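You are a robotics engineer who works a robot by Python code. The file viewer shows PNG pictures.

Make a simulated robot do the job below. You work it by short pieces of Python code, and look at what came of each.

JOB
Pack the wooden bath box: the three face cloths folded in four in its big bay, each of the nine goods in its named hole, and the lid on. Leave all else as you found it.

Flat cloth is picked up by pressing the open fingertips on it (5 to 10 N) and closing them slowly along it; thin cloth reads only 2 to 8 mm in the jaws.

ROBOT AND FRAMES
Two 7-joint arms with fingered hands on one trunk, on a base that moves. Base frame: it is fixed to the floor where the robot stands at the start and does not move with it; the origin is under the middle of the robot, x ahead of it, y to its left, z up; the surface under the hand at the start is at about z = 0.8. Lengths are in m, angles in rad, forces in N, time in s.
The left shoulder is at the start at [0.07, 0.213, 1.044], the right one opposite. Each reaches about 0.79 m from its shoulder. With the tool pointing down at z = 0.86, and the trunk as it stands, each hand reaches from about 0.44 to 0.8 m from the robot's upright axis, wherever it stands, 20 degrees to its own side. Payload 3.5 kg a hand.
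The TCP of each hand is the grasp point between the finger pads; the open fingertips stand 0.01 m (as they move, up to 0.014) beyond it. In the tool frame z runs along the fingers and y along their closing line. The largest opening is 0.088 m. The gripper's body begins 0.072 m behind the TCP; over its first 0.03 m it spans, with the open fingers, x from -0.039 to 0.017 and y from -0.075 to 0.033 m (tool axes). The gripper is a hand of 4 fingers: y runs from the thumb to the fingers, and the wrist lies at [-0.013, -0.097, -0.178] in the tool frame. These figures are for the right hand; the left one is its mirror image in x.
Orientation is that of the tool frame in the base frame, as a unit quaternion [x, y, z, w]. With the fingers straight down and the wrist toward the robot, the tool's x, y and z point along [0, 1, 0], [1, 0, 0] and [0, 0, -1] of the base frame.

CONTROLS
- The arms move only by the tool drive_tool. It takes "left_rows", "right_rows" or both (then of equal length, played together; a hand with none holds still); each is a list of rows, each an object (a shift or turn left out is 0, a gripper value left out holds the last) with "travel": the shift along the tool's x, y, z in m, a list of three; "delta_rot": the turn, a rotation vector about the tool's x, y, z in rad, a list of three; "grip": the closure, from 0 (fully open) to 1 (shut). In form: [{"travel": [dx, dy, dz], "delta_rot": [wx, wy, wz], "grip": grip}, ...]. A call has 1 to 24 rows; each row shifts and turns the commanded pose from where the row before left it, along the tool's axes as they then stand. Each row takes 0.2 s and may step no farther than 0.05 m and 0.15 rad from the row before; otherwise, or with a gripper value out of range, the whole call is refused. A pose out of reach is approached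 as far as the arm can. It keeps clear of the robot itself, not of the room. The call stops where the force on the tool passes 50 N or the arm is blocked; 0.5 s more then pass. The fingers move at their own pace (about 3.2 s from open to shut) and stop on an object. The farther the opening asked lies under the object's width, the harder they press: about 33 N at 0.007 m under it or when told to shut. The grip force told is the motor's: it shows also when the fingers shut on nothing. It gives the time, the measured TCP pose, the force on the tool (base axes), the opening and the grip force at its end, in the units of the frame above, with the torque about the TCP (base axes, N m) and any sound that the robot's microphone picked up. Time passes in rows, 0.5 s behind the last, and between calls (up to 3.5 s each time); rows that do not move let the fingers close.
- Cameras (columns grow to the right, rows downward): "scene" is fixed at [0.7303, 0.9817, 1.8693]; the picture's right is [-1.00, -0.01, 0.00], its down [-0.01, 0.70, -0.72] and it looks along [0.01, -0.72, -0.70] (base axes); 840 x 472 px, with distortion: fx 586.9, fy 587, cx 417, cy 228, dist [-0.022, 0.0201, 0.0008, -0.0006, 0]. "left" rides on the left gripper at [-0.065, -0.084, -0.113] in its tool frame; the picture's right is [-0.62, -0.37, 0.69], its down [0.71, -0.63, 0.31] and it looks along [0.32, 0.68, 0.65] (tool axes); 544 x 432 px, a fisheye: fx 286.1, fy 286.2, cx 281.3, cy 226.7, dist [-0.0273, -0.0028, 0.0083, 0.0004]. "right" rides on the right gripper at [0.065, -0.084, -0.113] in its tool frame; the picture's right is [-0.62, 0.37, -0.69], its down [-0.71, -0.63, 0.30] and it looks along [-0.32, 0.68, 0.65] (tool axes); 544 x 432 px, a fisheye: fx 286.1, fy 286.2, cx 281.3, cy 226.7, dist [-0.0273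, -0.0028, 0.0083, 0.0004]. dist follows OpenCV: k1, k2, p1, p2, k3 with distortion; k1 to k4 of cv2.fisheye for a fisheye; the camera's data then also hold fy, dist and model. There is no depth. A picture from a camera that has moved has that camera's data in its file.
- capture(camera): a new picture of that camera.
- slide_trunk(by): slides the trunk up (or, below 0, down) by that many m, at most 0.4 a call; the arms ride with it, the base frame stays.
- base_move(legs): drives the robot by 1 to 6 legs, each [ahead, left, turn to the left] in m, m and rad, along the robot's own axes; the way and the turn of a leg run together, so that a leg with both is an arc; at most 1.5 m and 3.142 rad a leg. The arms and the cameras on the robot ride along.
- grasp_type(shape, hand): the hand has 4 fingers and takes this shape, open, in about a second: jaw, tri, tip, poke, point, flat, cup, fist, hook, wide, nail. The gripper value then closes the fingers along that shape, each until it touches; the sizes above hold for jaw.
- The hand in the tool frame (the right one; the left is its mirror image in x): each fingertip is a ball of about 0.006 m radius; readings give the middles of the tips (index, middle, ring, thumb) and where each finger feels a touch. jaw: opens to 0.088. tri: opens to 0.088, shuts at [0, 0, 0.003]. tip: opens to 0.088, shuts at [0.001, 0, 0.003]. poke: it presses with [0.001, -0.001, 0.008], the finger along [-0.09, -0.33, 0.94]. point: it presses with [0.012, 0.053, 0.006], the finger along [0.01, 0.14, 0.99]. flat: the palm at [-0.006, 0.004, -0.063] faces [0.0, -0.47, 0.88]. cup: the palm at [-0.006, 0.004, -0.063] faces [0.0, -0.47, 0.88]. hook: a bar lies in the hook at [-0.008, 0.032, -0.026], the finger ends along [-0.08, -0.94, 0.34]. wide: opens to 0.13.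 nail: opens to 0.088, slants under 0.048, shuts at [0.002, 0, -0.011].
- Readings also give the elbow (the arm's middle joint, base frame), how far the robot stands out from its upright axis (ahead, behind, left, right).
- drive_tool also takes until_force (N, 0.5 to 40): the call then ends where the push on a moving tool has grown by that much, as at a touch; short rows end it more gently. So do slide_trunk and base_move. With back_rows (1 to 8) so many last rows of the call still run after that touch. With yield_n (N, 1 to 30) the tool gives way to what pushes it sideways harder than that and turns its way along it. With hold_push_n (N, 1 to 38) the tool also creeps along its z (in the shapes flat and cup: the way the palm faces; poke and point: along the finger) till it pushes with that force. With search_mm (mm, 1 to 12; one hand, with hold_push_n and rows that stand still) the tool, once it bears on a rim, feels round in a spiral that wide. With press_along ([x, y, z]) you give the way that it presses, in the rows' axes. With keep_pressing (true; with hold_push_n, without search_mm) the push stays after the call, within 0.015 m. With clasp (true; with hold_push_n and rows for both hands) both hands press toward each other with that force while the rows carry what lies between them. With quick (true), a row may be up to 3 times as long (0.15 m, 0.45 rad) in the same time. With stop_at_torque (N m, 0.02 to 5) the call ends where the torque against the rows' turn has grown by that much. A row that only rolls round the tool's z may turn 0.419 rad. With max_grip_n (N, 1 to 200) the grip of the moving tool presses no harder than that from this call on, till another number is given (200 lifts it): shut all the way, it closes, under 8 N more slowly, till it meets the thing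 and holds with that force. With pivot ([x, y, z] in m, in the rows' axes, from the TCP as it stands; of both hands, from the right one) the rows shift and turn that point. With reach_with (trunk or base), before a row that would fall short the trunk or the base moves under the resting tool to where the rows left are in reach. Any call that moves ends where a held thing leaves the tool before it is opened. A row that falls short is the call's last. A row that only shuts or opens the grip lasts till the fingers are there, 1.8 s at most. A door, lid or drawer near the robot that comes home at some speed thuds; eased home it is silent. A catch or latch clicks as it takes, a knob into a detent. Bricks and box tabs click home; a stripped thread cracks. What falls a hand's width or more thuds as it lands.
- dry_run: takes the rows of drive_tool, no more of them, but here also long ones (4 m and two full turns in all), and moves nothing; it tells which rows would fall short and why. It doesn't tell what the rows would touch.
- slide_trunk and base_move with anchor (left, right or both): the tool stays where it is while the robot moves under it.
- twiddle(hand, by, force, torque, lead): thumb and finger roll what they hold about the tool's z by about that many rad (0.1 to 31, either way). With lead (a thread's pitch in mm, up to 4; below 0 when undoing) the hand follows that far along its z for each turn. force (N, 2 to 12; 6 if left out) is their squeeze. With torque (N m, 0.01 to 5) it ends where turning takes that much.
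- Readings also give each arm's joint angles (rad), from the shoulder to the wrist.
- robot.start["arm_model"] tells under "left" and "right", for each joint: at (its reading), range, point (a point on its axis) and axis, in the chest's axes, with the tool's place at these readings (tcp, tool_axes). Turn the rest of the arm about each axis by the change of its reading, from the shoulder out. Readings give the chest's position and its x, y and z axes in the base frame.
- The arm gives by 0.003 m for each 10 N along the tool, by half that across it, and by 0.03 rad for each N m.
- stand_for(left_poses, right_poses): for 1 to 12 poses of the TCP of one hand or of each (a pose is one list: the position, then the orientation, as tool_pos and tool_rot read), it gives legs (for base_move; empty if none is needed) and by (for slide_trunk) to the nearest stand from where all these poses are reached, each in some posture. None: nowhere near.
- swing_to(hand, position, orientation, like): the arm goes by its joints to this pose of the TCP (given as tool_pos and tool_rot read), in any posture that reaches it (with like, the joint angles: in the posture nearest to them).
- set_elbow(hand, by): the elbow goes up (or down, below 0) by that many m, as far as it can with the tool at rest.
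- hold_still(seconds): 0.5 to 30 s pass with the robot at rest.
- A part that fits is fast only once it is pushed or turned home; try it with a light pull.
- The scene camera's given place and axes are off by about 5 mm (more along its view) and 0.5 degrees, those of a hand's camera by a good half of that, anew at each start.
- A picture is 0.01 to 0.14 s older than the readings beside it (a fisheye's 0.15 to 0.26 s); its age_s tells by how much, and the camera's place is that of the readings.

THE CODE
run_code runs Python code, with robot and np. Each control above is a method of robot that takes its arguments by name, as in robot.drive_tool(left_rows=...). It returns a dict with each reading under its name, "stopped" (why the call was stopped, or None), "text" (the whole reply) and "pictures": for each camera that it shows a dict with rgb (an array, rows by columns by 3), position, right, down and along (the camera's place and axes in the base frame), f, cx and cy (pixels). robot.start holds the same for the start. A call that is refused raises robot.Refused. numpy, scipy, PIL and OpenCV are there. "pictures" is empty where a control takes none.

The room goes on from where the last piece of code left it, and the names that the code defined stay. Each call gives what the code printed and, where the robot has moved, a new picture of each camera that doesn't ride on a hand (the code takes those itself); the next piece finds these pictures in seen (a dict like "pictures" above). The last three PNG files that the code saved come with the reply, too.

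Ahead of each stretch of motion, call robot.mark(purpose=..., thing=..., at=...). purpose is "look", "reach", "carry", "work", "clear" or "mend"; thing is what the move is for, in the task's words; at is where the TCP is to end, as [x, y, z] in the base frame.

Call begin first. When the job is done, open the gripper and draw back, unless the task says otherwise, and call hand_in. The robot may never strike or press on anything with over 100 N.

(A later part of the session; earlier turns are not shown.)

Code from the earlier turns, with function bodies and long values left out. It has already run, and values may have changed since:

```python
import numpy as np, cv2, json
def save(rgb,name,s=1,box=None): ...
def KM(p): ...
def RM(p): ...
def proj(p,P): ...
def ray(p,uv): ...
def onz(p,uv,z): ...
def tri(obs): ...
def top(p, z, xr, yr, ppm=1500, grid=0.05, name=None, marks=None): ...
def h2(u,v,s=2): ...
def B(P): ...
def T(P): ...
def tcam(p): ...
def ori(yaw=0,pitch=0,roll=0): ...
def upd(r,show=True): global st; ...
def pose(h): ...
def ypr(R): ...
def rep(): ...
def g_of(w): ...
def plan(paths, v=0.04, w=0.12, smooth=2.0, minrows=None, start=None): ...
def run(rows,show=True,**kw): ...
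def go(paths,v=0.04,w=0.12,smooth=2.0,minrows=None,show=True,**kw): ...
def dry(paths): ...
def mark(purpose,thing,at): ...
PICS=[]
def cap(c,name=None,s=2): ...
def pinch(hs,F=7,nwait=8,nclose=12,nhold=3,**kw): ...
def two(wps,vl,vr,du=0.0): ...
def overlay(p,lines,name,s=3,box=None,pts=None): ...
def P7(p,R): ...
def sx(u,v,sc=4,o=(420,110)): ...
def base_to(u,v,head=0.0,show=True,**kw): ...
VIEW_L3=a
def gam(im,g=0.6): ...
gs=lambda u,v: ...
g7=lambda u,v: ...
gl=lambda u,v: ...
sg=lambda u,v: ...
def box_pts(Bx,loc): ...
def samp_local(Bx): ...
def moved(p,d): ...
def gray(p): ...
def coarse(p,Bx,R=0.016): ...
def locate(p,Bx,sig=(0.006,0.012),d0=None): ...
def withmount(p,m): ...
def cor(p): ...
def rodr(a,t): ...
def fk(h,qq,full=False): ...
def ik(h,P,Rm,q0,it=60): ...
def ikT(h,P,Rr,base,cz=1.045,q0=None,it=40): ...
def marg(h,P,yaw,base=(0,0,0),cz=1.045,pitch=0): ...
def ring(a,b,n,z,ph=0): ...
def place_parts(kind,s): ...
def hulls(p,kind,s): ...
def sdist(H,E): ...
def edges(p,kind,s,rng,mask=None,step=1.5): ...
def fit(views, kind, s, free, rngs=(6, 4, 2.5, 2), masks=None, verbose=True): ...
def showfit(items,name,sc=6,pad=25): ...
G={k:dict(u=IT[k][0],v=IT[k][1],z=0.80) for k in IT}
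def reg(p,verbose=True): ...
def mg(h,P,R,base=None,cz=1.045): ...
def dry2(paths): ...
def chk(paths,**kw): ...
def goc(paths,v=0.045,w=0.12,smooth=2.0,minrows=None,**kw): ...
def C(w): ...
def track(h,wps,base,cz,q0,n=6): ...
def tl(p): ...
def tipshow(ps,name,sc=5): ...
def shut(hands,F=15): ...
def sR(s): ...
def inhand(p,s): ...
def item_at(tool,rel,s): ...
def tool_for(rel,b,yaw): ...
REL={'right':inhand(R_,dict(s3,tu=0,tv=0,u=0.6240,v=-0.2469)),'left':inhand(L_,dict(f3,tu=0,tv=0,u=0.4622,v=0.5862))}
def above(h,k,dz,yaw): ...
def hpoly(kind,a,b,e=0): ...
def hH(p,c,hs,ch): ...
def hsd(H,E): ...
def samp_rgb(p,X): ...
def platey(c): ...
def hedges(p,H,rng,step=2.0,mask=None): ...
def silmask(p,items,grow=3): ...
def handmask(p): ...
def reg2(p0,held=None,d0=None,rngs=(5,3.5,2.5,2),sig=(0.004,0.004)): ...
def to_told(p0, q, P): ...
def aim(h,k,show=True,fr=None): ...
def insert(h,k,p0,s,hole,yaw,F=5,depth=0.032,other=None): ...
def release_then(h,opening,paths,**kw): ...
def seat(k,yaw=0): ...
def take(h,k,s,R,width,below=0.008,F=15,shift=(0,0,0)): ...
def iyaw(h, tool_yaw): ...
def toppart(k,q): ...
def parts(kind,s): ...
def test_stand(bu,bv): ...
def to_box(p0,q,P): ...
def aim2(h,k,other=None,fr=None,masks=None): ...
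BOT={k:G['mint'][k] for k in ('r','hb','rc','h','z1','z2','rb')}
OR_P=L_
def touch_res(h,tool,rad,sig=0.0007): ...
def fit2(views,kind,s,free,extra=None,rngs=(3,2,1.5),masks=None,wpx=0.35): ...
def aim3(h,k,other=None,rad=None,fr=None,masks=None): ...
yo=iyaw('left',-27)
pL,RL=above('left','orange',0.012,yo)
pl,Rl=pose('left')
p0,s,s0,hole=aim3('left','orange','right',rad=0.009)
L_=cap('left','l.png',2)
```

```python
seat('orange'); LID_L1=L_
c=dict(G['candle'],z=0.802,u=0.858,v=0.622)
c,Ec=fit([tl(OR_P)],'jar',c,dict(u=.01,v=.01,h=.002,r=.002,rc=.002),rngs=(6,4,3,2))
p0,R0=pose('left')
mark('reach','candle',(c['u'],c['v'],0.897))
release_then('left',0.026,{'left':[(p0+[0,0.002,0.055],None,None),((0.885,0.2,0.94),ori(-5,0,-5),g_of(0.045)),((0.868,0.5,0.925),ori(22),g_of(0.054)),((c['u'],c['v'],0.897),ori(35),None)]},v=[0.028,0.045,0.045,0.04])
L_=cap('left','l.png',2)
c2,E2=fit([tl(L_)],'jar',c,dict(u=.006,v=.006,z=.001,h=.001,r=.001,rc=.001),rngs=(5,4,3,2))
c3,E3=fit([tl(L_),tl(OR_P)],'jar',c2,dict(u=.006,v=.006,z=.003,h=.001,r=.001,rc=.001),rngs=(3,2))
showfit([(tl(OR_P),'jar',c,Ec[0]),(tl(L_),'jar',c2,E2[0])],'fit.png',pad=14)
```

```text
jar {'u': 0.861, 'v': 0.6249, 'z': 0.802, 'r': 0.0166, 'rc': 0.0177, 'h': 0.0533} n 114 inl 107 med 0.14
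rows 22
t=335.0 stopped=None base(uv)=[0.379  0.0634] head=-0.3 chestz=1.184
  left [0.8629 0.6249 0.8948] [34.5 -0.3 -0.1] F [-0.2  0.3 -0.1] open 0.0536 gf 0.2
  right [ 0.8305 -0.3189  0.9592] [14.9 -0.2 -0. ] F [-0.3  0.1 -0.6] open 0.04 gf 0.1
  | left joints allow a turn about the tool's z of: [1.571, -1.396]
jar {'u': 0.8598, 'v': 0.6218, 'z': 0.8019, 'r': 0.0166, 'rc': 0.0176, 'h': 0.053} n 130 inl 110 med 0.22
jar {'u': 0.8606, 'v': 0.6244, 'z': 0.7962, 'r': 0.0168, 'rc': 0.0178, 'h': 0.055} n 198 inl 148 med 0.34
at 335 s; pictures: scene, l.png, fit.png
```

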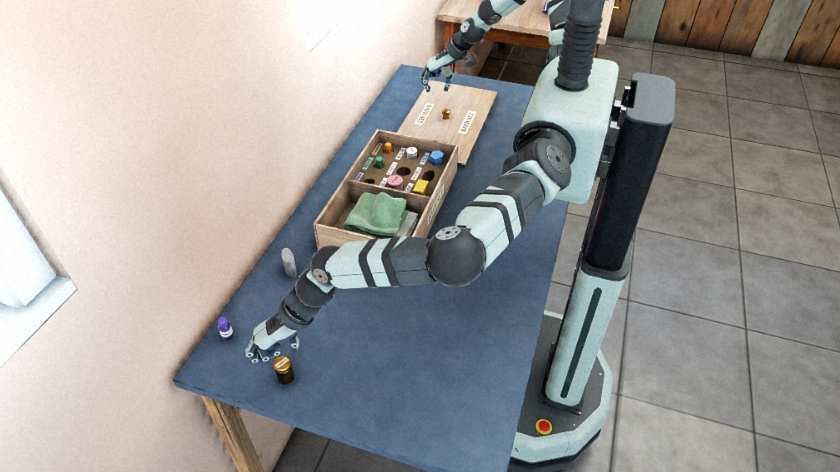

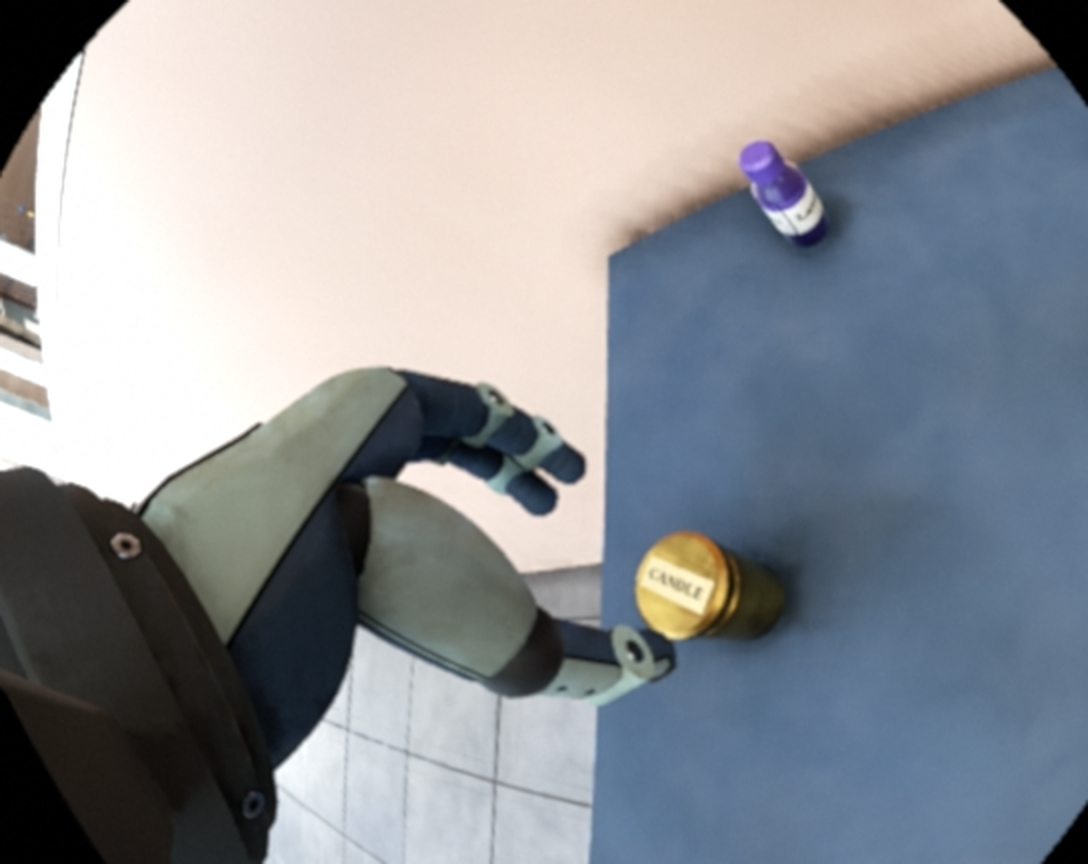

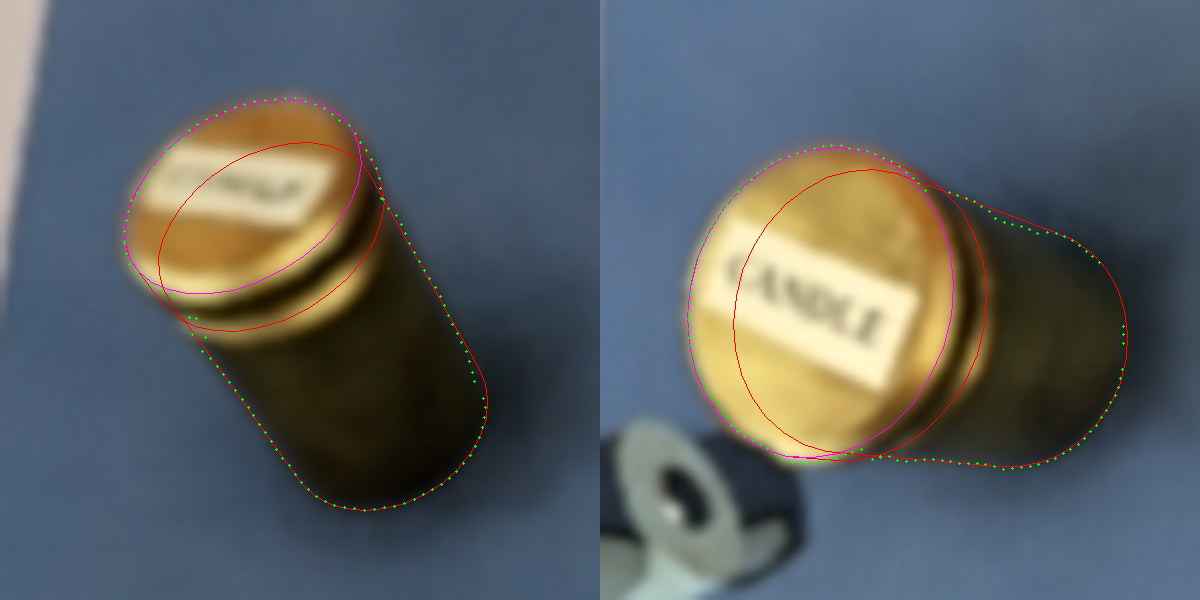

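```python
CAND_P=L_
G['candle']=dict(c2,u=0.860,v=0.6227,z=0.8005,h=0.0533)
r=take('left','candle',G['candle'],ori(35),0.035,below=0.007,F=14)
L_=cap('left')
sc_,Ec=fit2([tl(L_)],'jar',dict(G['candle'],tu=0,tv=0),dict(u=.003,v=.003,z=.002,tu=.015,tv=.015),touch_res('left',L_['tool'],0.0172),rngs=(4,3,2))
showfit([(tl(L_),'jar',sc_,Ec[0])],'fit.png',pad=25)
```

```text
rows 7
t=338.0 stopped=None base(uv)=[0.379  0.0634] head=-0.3 chestz=1.185
  left [0.8601 0.6228 0.8469] [35.5  0.   0.3] F [-0.3  0.2  0.2] open 0.0266 gf 14.0
  right [ 0.8305 -0.3188  0.9591] [14.9 -0.2 -0. ] F [-0.5 -0.2 -0.7] open 0.04 gf 0.0
  | left_mean force: [0.04, 0.27, 0.27] | left_touch: [[-0.007, 0.0147, 0.0034], [0.0066, 0.015, 0.0031], -, [-0.0002, -0.0184, 0.002]] | right_mean force: [-0.43, 0.07, -0.59] | left joints allow a turn about the tool's z of: [1.571, -1.396]
jar {'u': 0.8586, 'v': 0.6223, 'z': 0.8021, 'r': 0.0166, 'rc': 0.0176, 'h': 0.0533, 'tu': 0.9, 'tv': 0.0} n 145 inl 113 med 0.34 extra [0.  0.  0.4]
at 338 s; pictures: scene, fit.png
```

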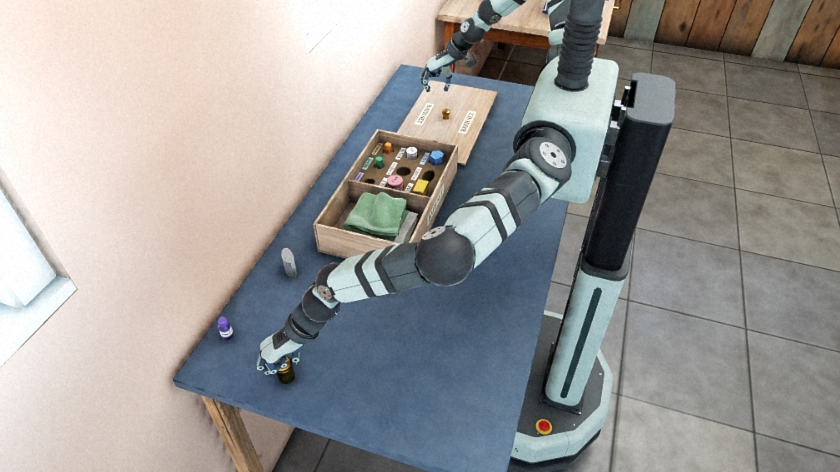

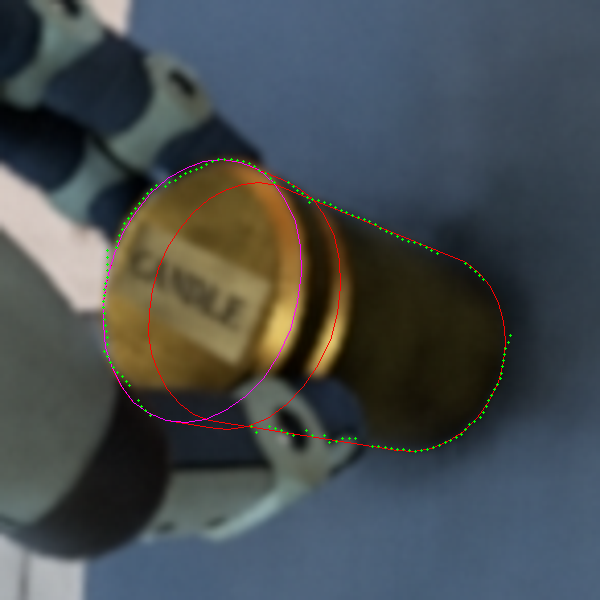

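```python
G['candle']=sc_; REL['left']=inhand(L_,dict(sc_,tu=0.005))
yw=iyaw('left',-38)
pL,RL=above('left','candle',0.014,yw); pL=pL+[-0.001,0,0]; print(pL,ypr(RL))
p0,R0=pose('left')
mark('carry','candle',pL)
goc({'left':[(p0+[0,0,0.045],None,1.0),((0.85,0.39,0.962),ori(5),None),((0.835,0.0,0.963),RL,None),(pL+[0,0,0.025],RL,None),(pL,RL,None)]},v=[0.03,0.045,0.045,0.03,0.02],smooth=1.5)
p0,s,s0,hole=aim3('left','candle','right',rad=0.0172)
```

```text
[ 0.8327 -0.0344  0.9158] [-38.    0.3   0.2]
rows 20
t=343.0 stopped=None base(uv)=[0.379  0.0634] head=-0.3 chestz=1.185
  left [ 0.8308 -0.0337  0.9167] [-38.1   0.3   0.3] F [-0.1  0.3 -0.4] open 0.0266 gf 13.6
  right [ 0.8306 -0.32    0.9586] [14.9 -0.2  0.1] F [-0.3  0.  -0.5] open 0.04 gf 0.1
  | left_touch: [[-0.0068, 0.0154, 0.0027], [0.0066, 0.0148, 0.0028], -, [-0.0033, -0.0176, 0.0021]] | left joints allow a turn about the tool's z of: [2.269, -0.873]
reg2 [ 1.3 -2.4  0.2] [ 0.45 -0.07 -0.05] labels 76 holes {'lavender': 29, 'candle': 38, 'pumice': 110} inl 220 of 253 med 0.2
reg2 [-2.1 -1.6 -1.1] [-0.32  0.08 -0.08] labels 69 holes {'lavender': 5, 'candle': 30} inl 102 of 104 med 0.14
jar {'u': 0.8307, 'v': -0.0322, 'z': 0.8744, 'r': 0.0166, 'rc': 0.0176, 'h': 0.0533, 'tu': 1.6, 'tv': -1.5, 'yaw': -73.6} n 202 inl 161 med 0.35 extra [ 0.2 -0.1 -0.2]
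item moved in hand [-1.4 -0.3 -0.3] hole-foot mm [  2.8   0.7 -15. ]
touches in item frame [[16.5, 4.4, 43.2], [8.2, 14.9, 43.0], [-12.4, -11.9, 42.3]] radii [17.1 17.1 17.2]
at 343 s; pictures: scene, fit.png
```

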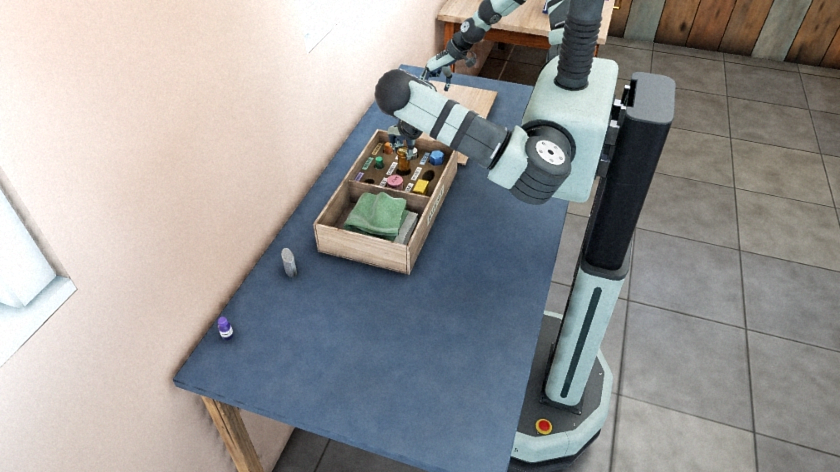

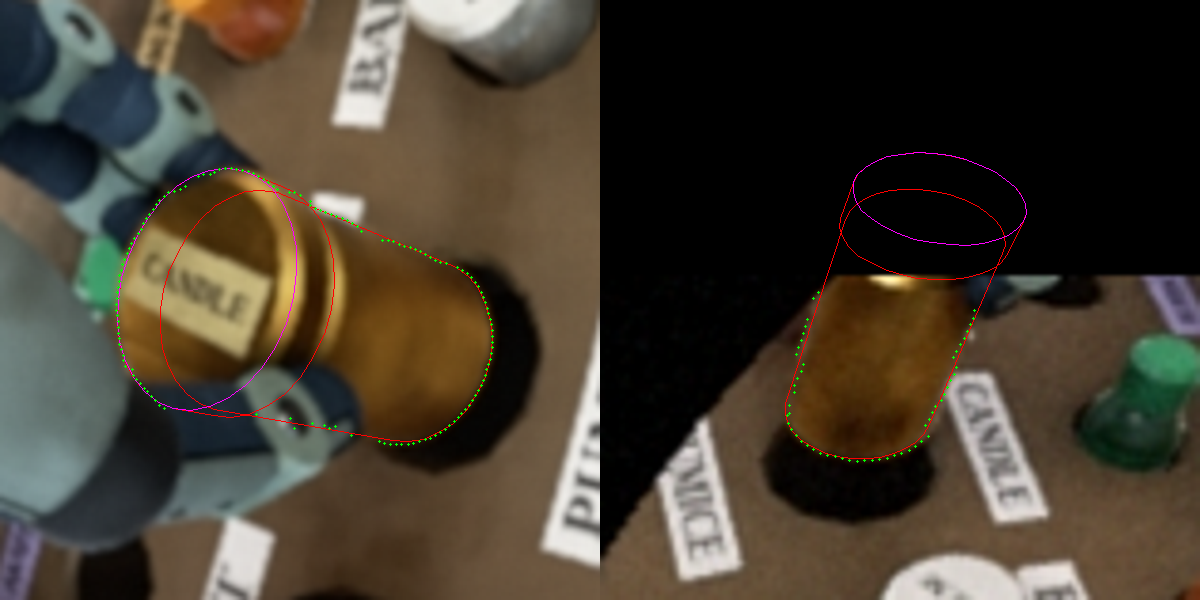

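```python
r=insert('left','candle',p0,s,hole,np.degrees(s['yaw']),F=4,depth=0.031)
L_=cap('left','l.png',2)
lv=dict(BOT,z=0.801); c=onz(tl(CAND_P),h2(758,155),0.856); lv.update(u=c[0],v=c[1]); print(c)
lv,El=fit([tl(CAND_P)],'bottle',lv,dict(u=.004,v=.004),rngs=(3,2))
```

```text
rows 11
t=345.7 stopped=None base(uv)=[0.379  0.0634] head=-0.3 chestz=1.185
  left [ 0.8319 -0.0321  0.8713] [-38.    2.6  -0.2] F [-0.3  0.   1.3] open 0.0266 gf 14.0
  right [ 0.8304 -0.32    0.9587] [14.9 -0.2  0.1] F [-0.4 -0.  -0.6] open 0.04 gf 0.0
  | left_touch: [[-0.0066, 0.0151, 0.0026], [0.0062, 0.0144, 0.0029], -, [-0.0006, -0.0179, 0.0015]] | left joints allow a turn about the tool's z of: [2.269, -1.047]
foot below plate mm 30.5 side [-0.5 -0.5]
[1.0303 0.5688 0.856 ]
bottle {'r': 0.0131, 'hb': 0.0404, 'rc': 0.0091, 'h': 0.0552, 'z1': 0.0115, 'z2': 0.026, 'rb': 0.0112, 'z': 0.801, 'u': 1.0311, 'v': 0.57} n 90 inl 71 med 0.2
at 346 s; pictures: scene, l.png
```

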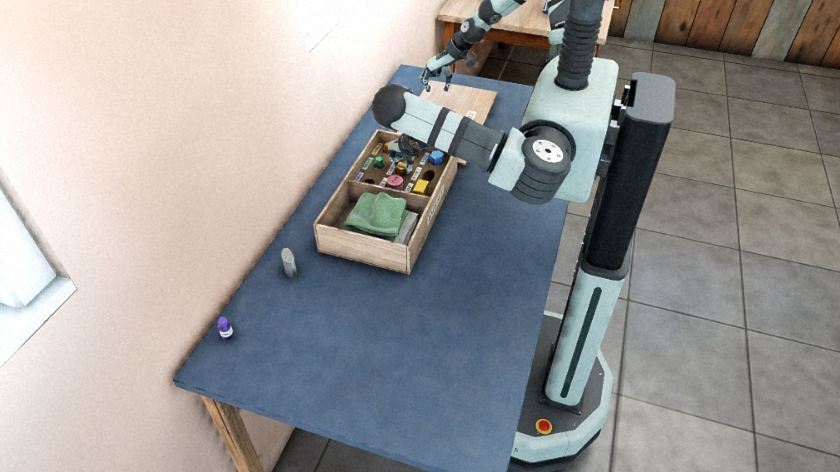

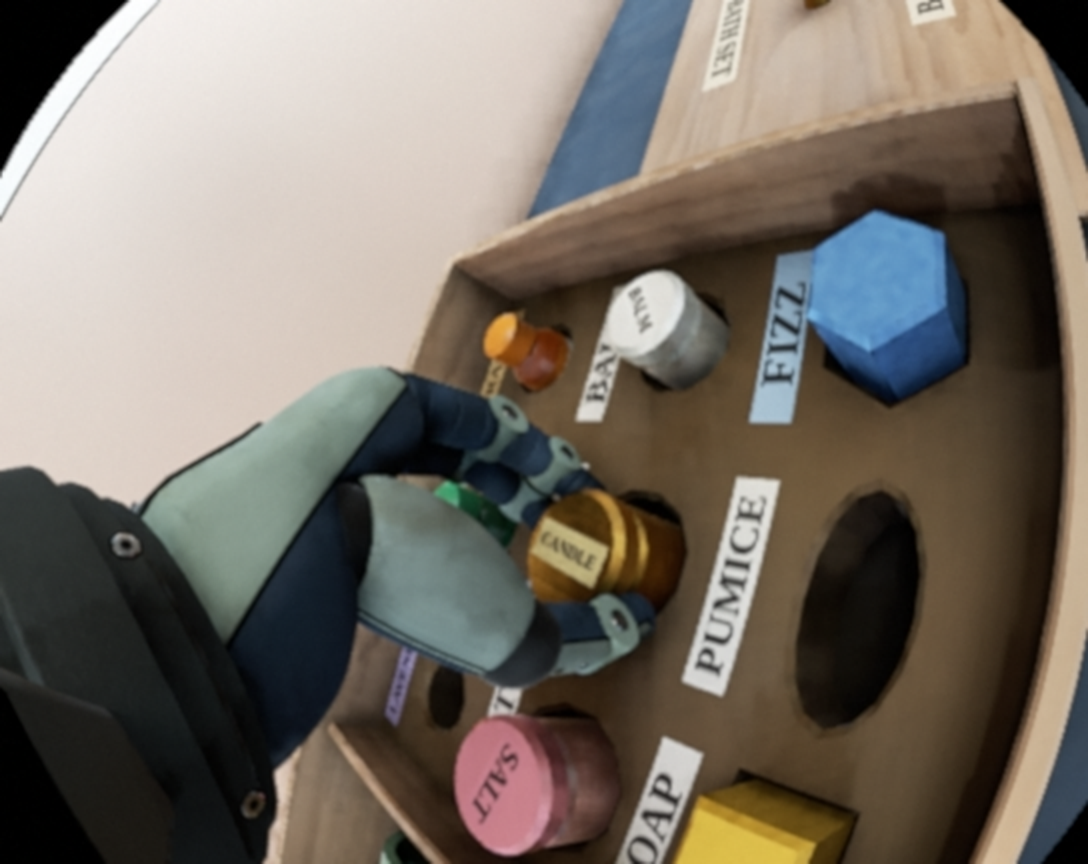

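```python
seat('candle')
p0,R0=pose('left')
mark('reach','lavender',(lv['u'],lv['v'],0.897))
release_then('left',0.044,{'left':[(p0+[0,0,0.058],None,None),((0.91,0.22,0.94),ori(-8),g_of(0.04)),((0.995,0.47,0.925),ori(20),g_of(0.036)),((lv['u']-0.002,lv['v']-0.001,0.897),ori(28),None)]},v=[0.028,0.045,0.045,0.035])
L_=cap('left','l.png',2)
```

```text
rows 20
t=351.8 stopped=None base(uv)=[0.379  0.0634] head=-0.3 chestz=1.185
  left [1.0301 0.5686 0.8975] [27.8  0.2 -0. ] F [0.2 0.2 0.2] open 0.0363 gf 0.1
  right [ 0.8305 -0.3191  0.9588] [14.9 -0.2  0.1] F [-0.4 -0.2 -0.6] open 0.04 gf 0.0
  | left joints allow a turn about the tool's z of: [0.524, -0.524]
at 352 s; pictures: scene, l.png
```

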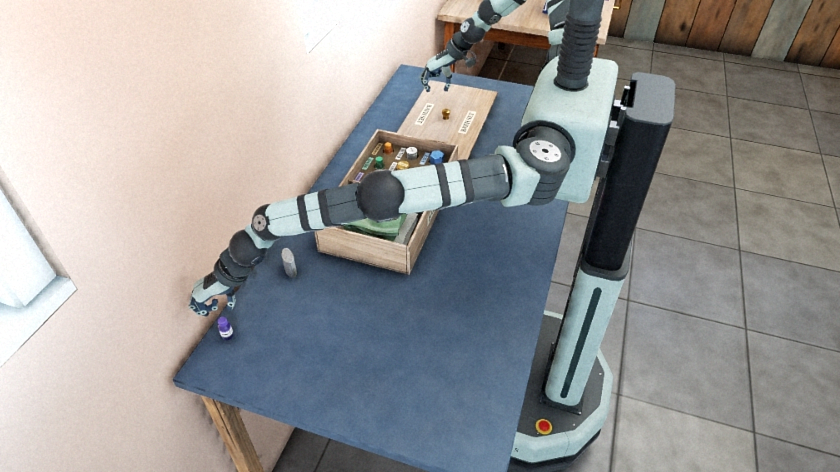

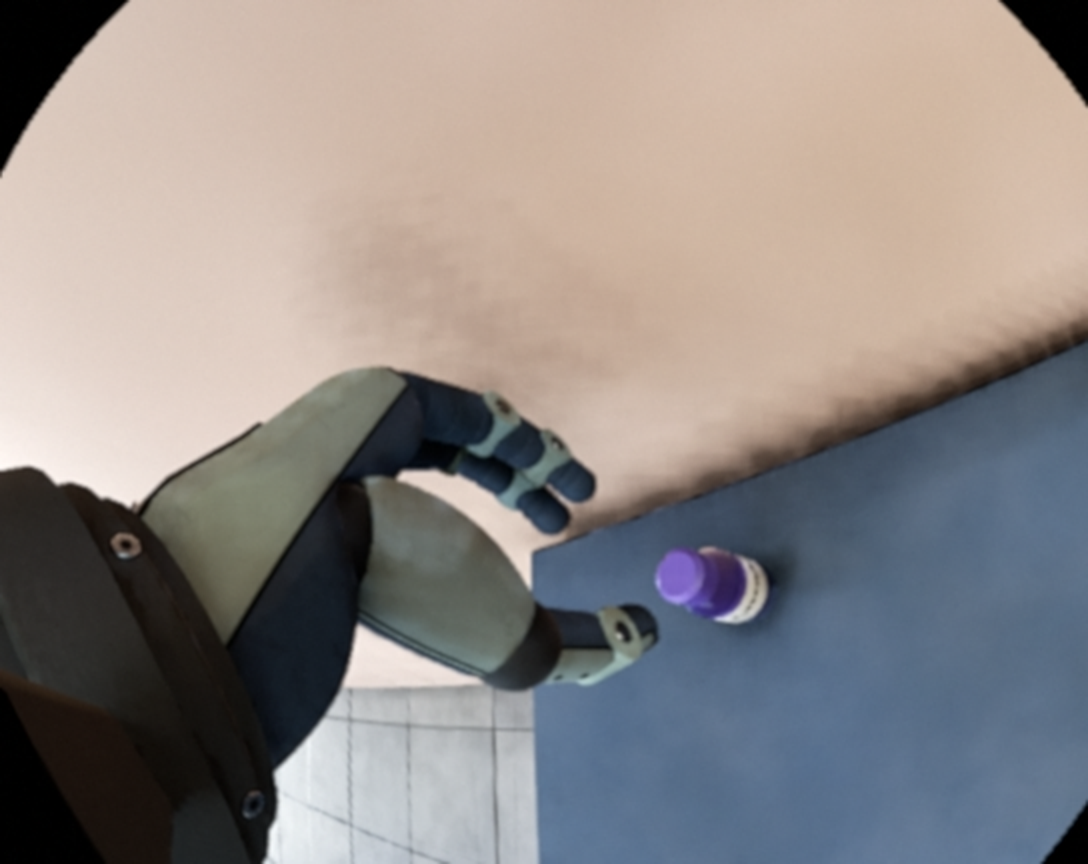

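```python
c=onz(tl(L_),h2(681,575),0.856); print(c)
l1,E1=fit([tl(L_)],'bottle',dict(lv,u=c[0],v=c[1]),dict(u=.003,v=.003),rngs=(3,2))
l2,E2=fit([tl(L_)],'bottle',l1,dict(u=.003,v=.003,z=.002),rngs=(2,2))
l3,E3=fit([tl(L_),tl(CAND_P)],'bottle',l1,dict(u=.003,v=.003,z=.004),rngs=(3,2))
showfit([(tl(L_),'bottle',l2,E2[0])],'fit.png',pad=14)
```

```text
[1.0303 0.5661 0.856 ]
bottle {'r': 0.0131, 'hb': 0.0404, 'rc': 0.0091, 'h': 0.0552, 'z1': 0.0115, 'z2': 0.026, 'rb': 0.0112, 'z': 0.801, 'u': 1.0307, 'v': 0.5672} n 95 inl 81 med 0.22
bottle {'r': 0.0131, 'hb': 0.0404, 'rc': 0.0091, 'h': 0.0552, 'z1': 0.0115, 'z2': 0.026, 'rb': 0.0112, 'z': 0.8016, 'u': 1.0306, 'v': 0.5669} n 96 inl 81 med 0.18
bottle {'r': 0.0131, 'hb': 0.0404, 'rc': 0.0091, 'h': 0.0552, 'z1': 0.0115, 'z2': 0.026, 'rb': 0.0112, 'z': 0.7997, 'u': 1.0309, 'v': 0.5681} n 175 inl 105 med 0.53
at 352 s; pictures: fit.png
```

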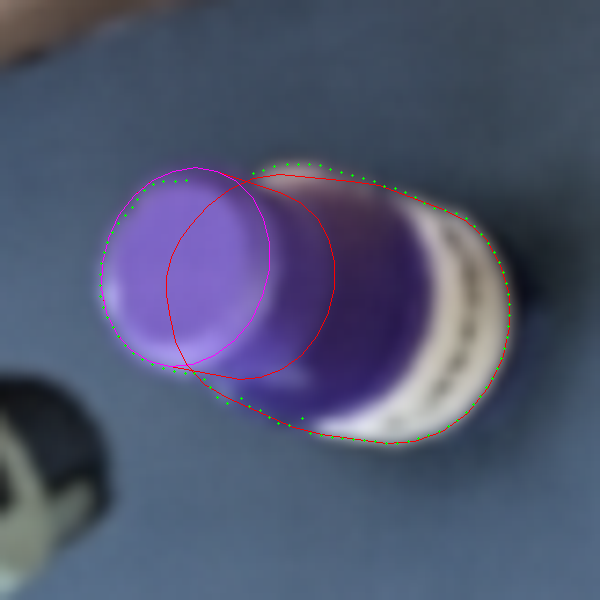

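```python
G['lavender']=dict(l2,u=1.0305,v=0.567,z=0.8014)
r=take('left','lavender',G['lavender'],ori(28),0.019,below=0.0045,F=11)
L_=cap('left')
sl,El=fit2([tl(L_)],'bottle',dict(G['lavender'],tu=0,tv=0),dict(u=.003,v=.003,z=.002,tu=.015,tv=.015),touch_res('left',L_['tool'],0.009),rngs=(3,2,2))
showfit([(tl(L_),'bottle',sl,El[0])],'fit.png',pad=25)
```

```text
rows 7
t=354.8 stopped=None base(uv)=[0.3791 0.0635] head=-0.3 chestz=1.185
  left [1.0308 0.5671 0.8521] [28.2 -0.   0. ] F [0.2 0.5 0.8] open 0.0104 gf 7.7
  right [ 0.8304 -0.3191  0.9588] [14.9 -0.2  0.1] F [-0.6 -0.2 -0.6] open 0.04 gf 0.0
  | left_mean force: [0.22, 0.29, 0.43] | left_touch: [[-0.0063, 0.0059, 0.0039], [0.0046, 0.0057, 0.0036], -, [0.0003, -0.0109, 0.0013]] | right_mean force: [-0.46, 0.0, -0.6] | left joints allow a turn about the tool's z of: [0.524, -0.349]
bottle {'r': 0.0131, 'hb': 0.0404, 'rc': 0.0091, 'h': 0.0552, 'z1': 0.0115, 'z2': 0.026, 'rb': 0.0112, 'z': 0.8009, 'u': 1.0296, 'v': 0.5676, 'tu': 0.1, 'tv': -1.6} n 117 inl 92 med 0.21 extra [ 0.6 -0.6  0.8]
at 355 s; pictures: scene, fit.png
```

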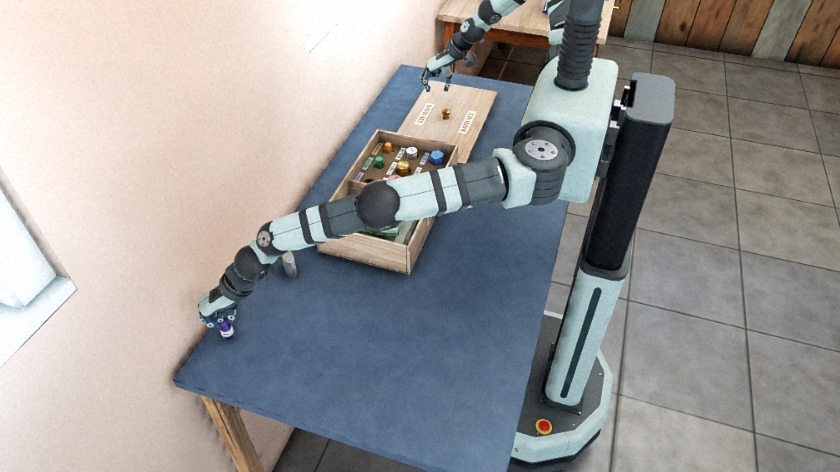

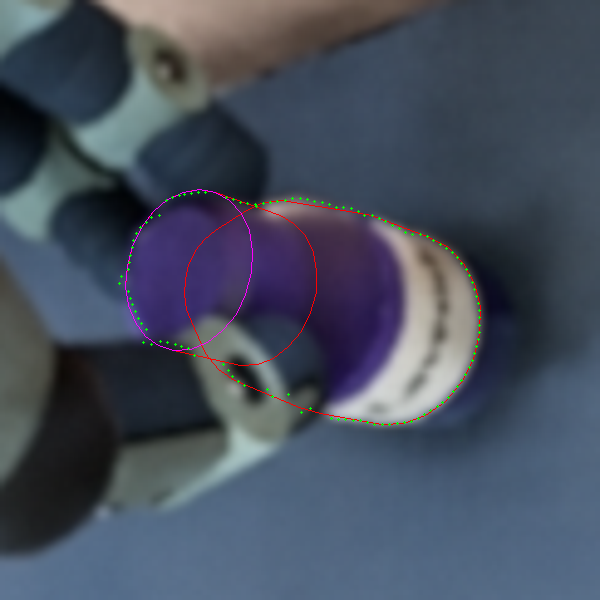

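```python
G['lavender']=sl; REL['left']=inhand(L_,dict(sl,tv=-0.015))
yw=iyaw('left',-35)
pL,RL=above('left','lavender',0.012,yw); pL=pL+[-0.001,0,0]; print(pL,ypr(RL))
p0,R0=pose('left')
mark('carry','lavender',pL)
goc({'left':[(p0+[-0.004,-0.003,0.045],None,1.0),((0.965,0.37,0.968),ori(3),None),((0.91,0.07,0.969),RL,None),(pL+[0,0,0.025],RL,None),(pL,RL,None)]},v=[0.03,0.045,0.045,0.03,0.02],smooth=1.5)
p0,s,s0,hole=aim3('left','lavender',None,rad=0.009)
save(p0['rgb'],'l.png',2)
```

```text
[0.9048 0.0375 0.9202] [-35.   -0.3  -0.8]
rows 18
t=359.6 stopped=None base(uv)=[0.379  0.0634] head=-0.3 chestz=1.185
  left [0.9039 0.0381 0.9209] [-35.2  -0.2  -1. ] F [-0.1  0.2 -0.4] open 0.0104 gf 7.6
  right [ 0.8305 -0.3199  0.9585] [14.9 -0.2  0.1] F [-0.3 -0.2 -0.6] open 0.04 gf 0.0
  | left_touch: [[-0.0059, 0.0062, 0.0031], [0.0029, 0.0058, 0.0037], -, [0.0005, -0.0114, 0.0017]] | left joints allow a turn about the tool's z of: [2.094, -1.396]
reg2 [ 0.9 -0.9 -0.4] [ 0.3  -0.04 -0.13] labels 150 holes {'lavender': 27} inl 166 of 177 med 0.22
bottle {'r': 0.0131, 'hb': 0.0404, 'rc': 0.0091, 'h': 0.0552, 'z1': 0.0115, 'z2': 0.026, 'rb': 0.0112, 'z': 0.8718, 'u': 0.9033, 'v': 0.0387, 'tu': -0.2, 'tv': 2.0, 'yaw': -63.4} n 111 inl 93 med 0.25 extra [ 1.5 -0.4  0.2]
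item moved in hand [-1.4 -1.7 -0. ] hole-foot mm [  2.3   1.5 -12.4]
touches in item frame [[9.8, -0.6, 47.9], [5.3, 7.0, 47.4], [-8.7, -3.2, 49.9]] radii [9.8 8.8 9.3]
at 360 s; pictures: scene, fit.png, l.png
```

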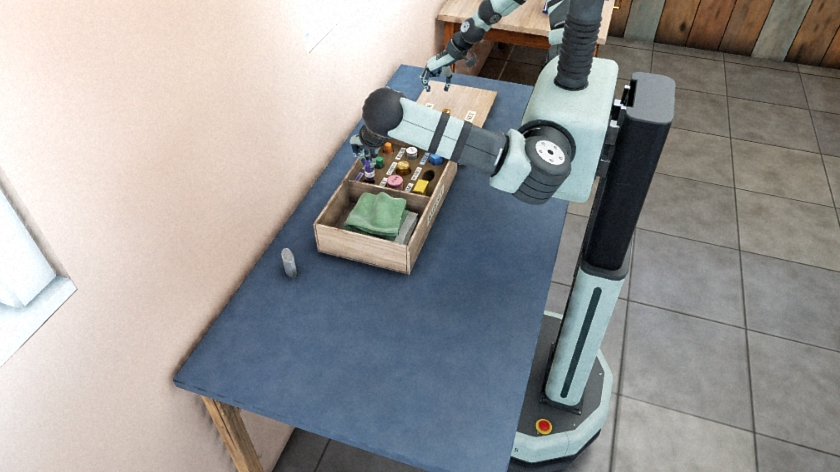

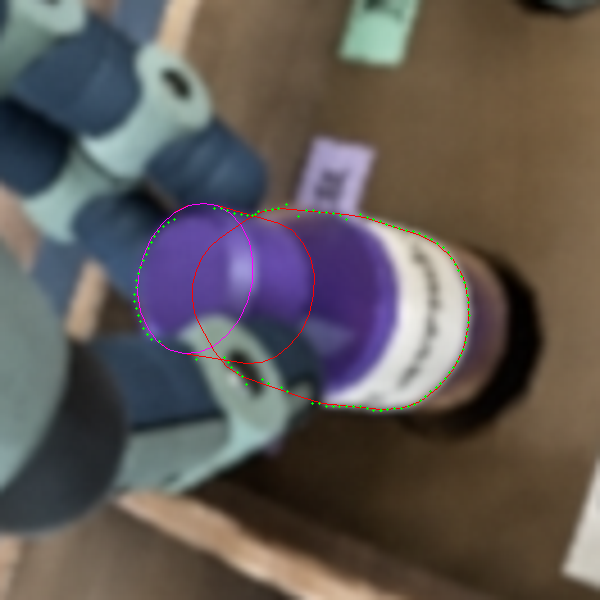

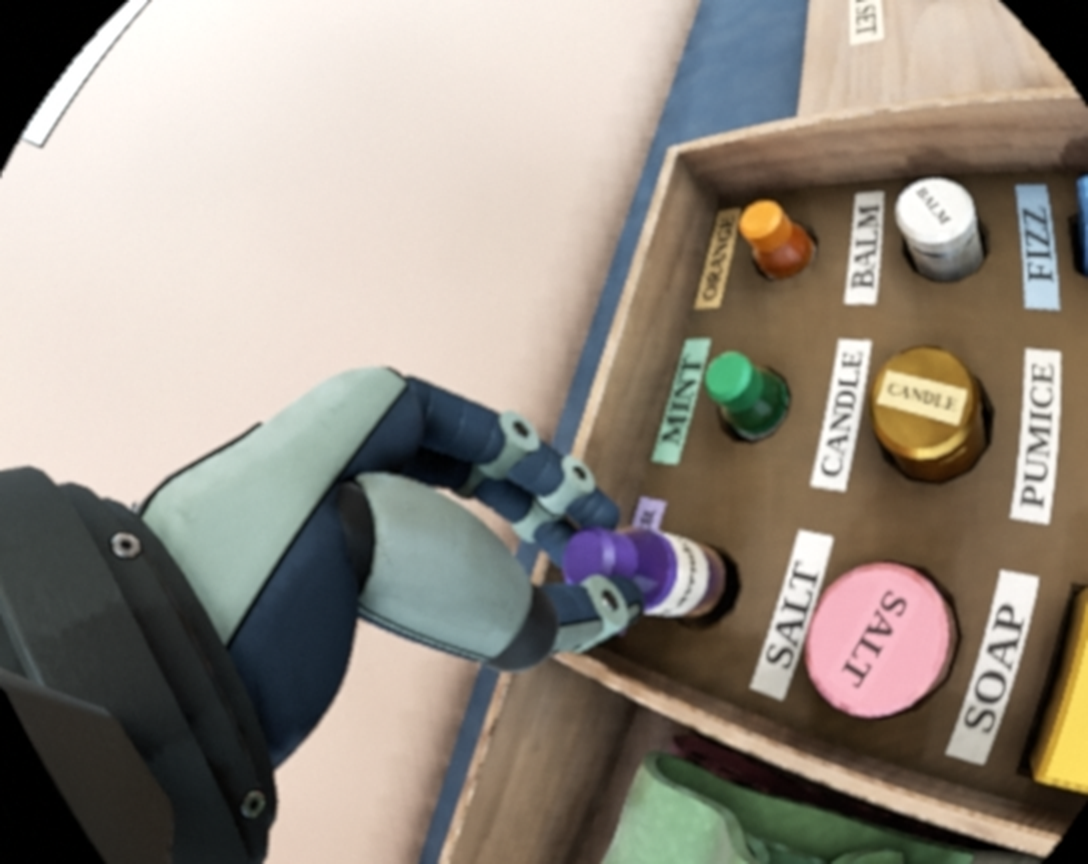

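```python
s=dict(s,tv=np.radians(1.2),v=s['v']+0.0002)
r=insert('left','lavender',p0,s,hole,np.degrees(s['yaw']),F=4,depth=0.031)
L_=cap('left','l.png',2)
```

```text
rows 10
t=362.1 stopped=None base(uv)=[0.379  0.0634] head=-0.3 chestz=1.185
  left [0.9056 0.0377 0.8777] [-35.2  -1.1  -0.1] F [-0.1 -0.1  1.8] open 0.0104 gf 8.5
  right [ 0.8303 -0.3201  0.9586] [14.9 -0.2  0.1] F [-0.4 -0.2 -0.6] open 0.04 gf 0.1
  | left_touch: [[-0.0064, 0.0058, 0.0031], [0.0038, 0.0063, 0.004], -, [-0.0002, -0.0106, 0.002]] | left joints allow a turn about the tool's z of: [1.92, -1.396]
foot below plate mm 30.8 side [-0.8 -0.6]
at 362 s; pictures: scene, l.png
```

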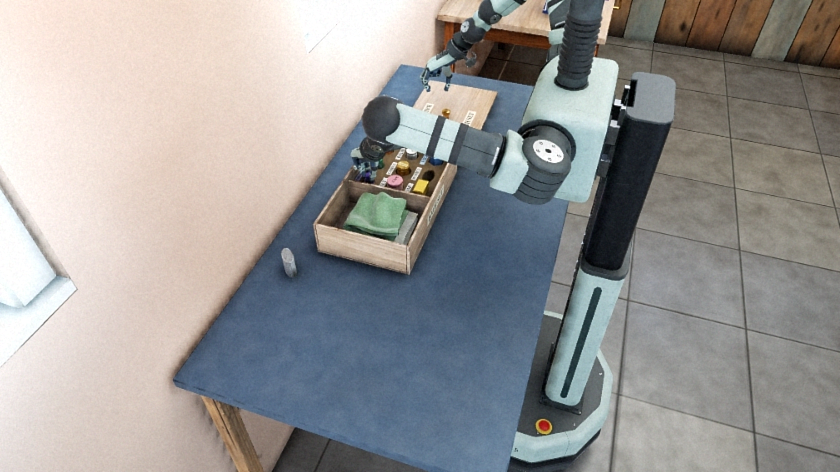

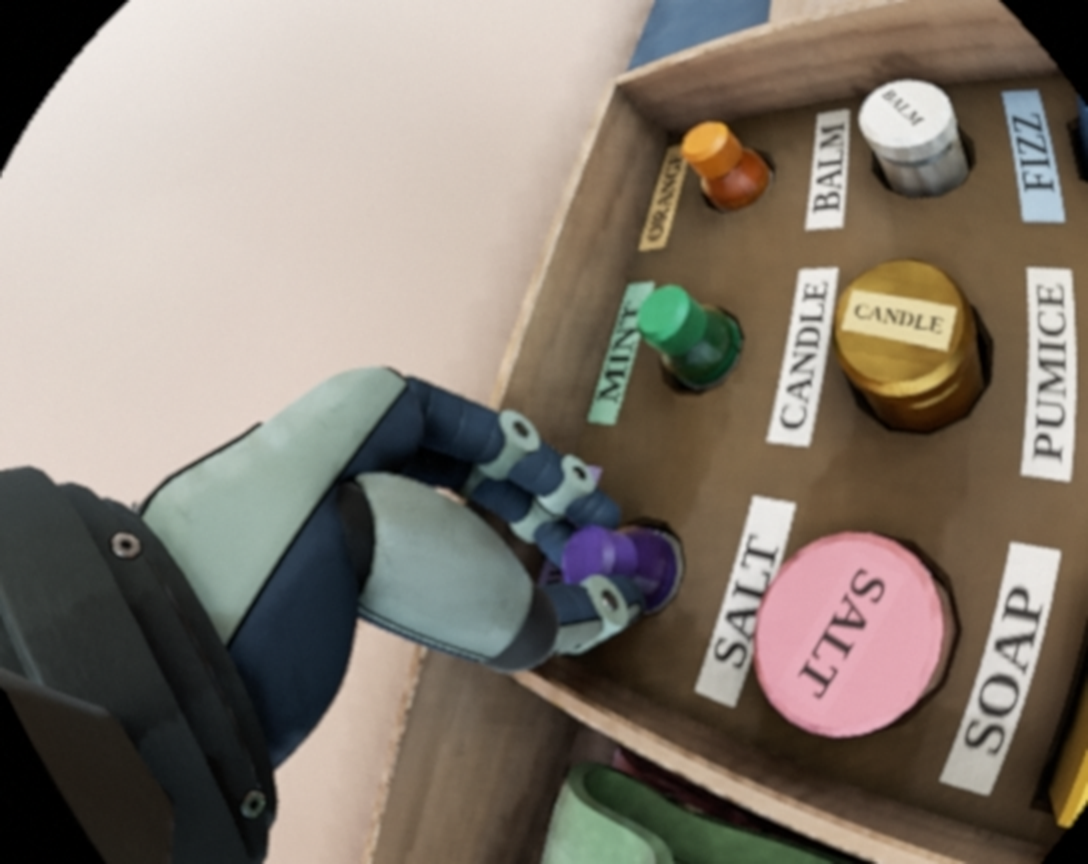

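```python
seat('lavender')
pm=G['pumice']; print(pm)
p0,R0=pose('left')
mark('reach','pumice',(0.989,0.352,0.90))
release_then('left',0.026,{'left':[(p0+[0,0,0.055],None,None),((0.965,0.28,0.94),ori(25,0,-11),g_of(0.046)),((0.989,0.352,0.90),ori(46,0,-15),None)]},v=[0.028,0.045,0.035])
L_=cap('left','l.png',2)
```

```text
{'u': np.float64(0.9916867930729718), 'v': np.float64(0.35264770375830323), 'z': 0.8, 'a': np.float64(0.01370829115616909), 'b': np.float64(0.027276409595387963), 'h': np.float64(0.05049200217125918), 'yaw': np.float64(0.8035550787407638)}
rows 17
t=367.3 stopped=None base(uv)=[0.379  0.0634] head=-0.3 chestz=1.186
  left [0.9891 0.3527 0.9003] [ 46.1  -0.  -14.9] F [-0.3  0.   0.1] open 0.0451 gf 0.1
  right [ 0.8307 -0.3195  0.9586] [14.9 -0.2  0.1] F [-0.6 -0.5 -0.3] open 0.04 gf 0.0
  | left joints allow a turn about the tool's z of: [2.618, -1.047]
at 367 s; pictures: scene, l.png
```

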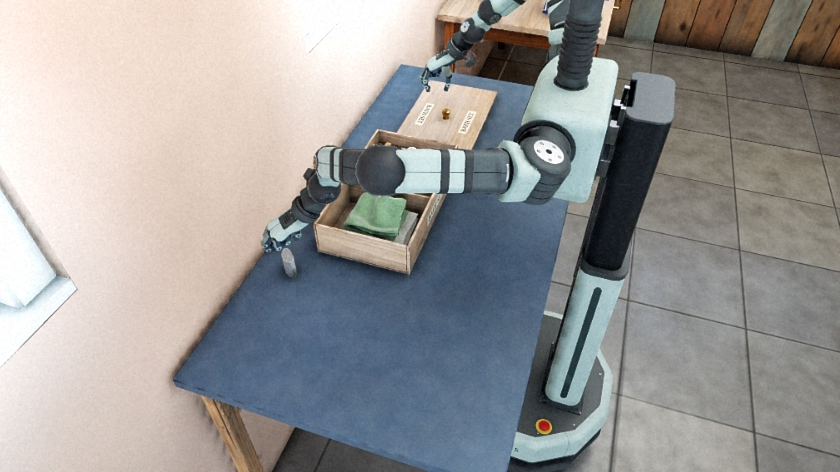

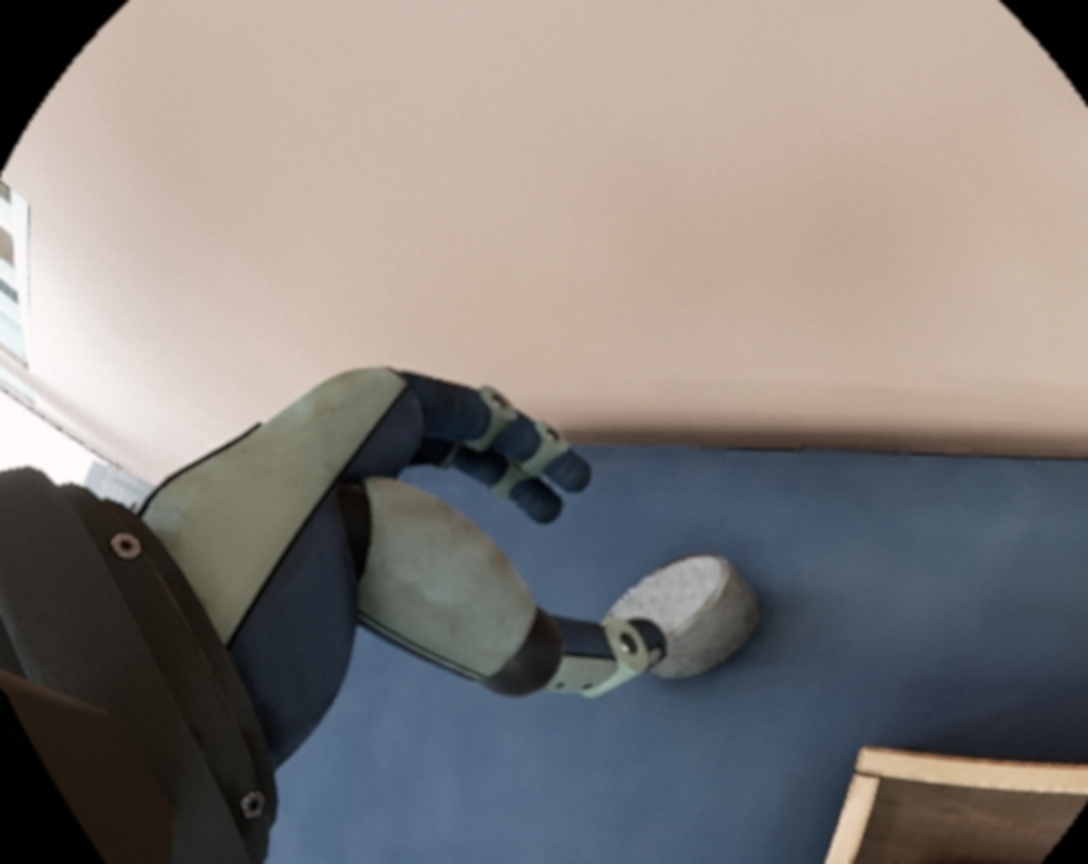

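```python
hm=np.zeros((432,544),bool); hm[307:350,270:334]=True
p1,E1=fit([tl(L_)],'oval',dict(pm,u=0.989,v=0.351,z=0.8015,a=0.013),dict(u=.005,v=.005,z=.001,h=.002,a=.001,b=.001,yaw=.08),rngs=(5,4,3,2),masks=[hm])
showfit([(tl(L_),'oval',p1,E1[0])],'fit.png',pad=14); PUM_P=L_
```

```text
oval {'u': 0.9885, 'v': 0.3525, 'z': 0.8015, 'a': 0.015, 'b': 0.0285, 'h': 0.0437, 'yaw': 41.4} n 99 inl 97 med 0.12
at 367 s; pictures: fit.png
```

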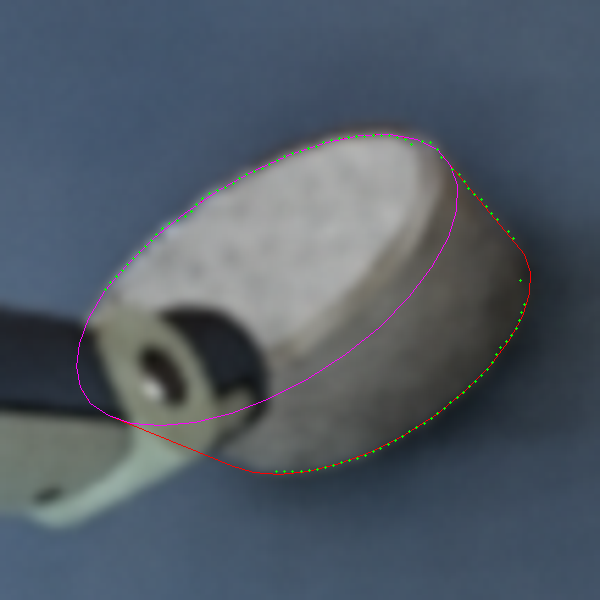

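```python
_parts1=parts
def parts(kind,s):
    if kind=='oval':
        c=s.get('c',0.002)
        return [np.r_[ring(s['a']-0.001,s['b']-0.001,32,0),ring(s['a'],s['b'],32,0.001),ring(s['a'],s['b'],32,s['h']-c),ring(s['a']-c,s['b']-c,32,s['h'])]]
    return _parts1(kind,s)
side=[p for p in PICS if p['cam']=='left' and np.linalg.norm(p['tool'][0]-[0.8696,0.2196,0.978])<0.003][0]
s0=dict(pm,u=0.989,v=0.352,z=0.8015,a=0.013,b=0.027,h=0.052,c=0.002,yaw=np.radians(44))
a1,Ea=fit([tl(side)],'oval',s0,dict(u=.005,v=.005,h=.003,a=.0007,b=.0007,yaw=.05),rngs=(5,4,3,2))
a2,Eb=fit([tl(VIEW_L3)],'oval',dict(s0,z=0.798),dict(u=.005,v=.005,h=.003,a=.0007,b=.0007,yaw=.05),rngs=(5,4,3,2))
s1=dict(s0,a=0.0132,b=0.0272,h=(a1['h']+a2['h'])/2)
p1,E1=fit([tl(PUM_P)],'oval',s1,dict(u=.005,v=.005,z=.001,yaw=.08),rngs=(5,4,3,2),masks=[hm])
showfit([(tl(side),'oval',a1,Ea[0]),(tl(PUM_P),'oval',p1,E1[0])],'fit.png',pad=14)
```

```text
oval {'u': 0.9878, 'v': 0.3516, 'z': 0.8015, 'a': 0.0135, 'b': 0.0269, 'h': 0.0536, 'yaw': 45.3, 'c': 0.002} n 95 inl 93 med 0.1
oval {'u': 0.9895, 'v': 0.3514, 'z': 0.798, 'a': 0.0136, 'b': 0.027, 'h': 0.0532, 'yaw': 45.5, 'c': 0.002} n 82 inl 79 med 0.1
oval {'u': 0.9876, 'v': 0.3511, 'z': 0.8001, 'a': 0.0132, 'b': 0.0272, 'h': 0.0534, 'yaw': 42.6, 'c': 0.002} n 99 inl 85 med 0.16
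at 367 s; pictures: fit.png
```

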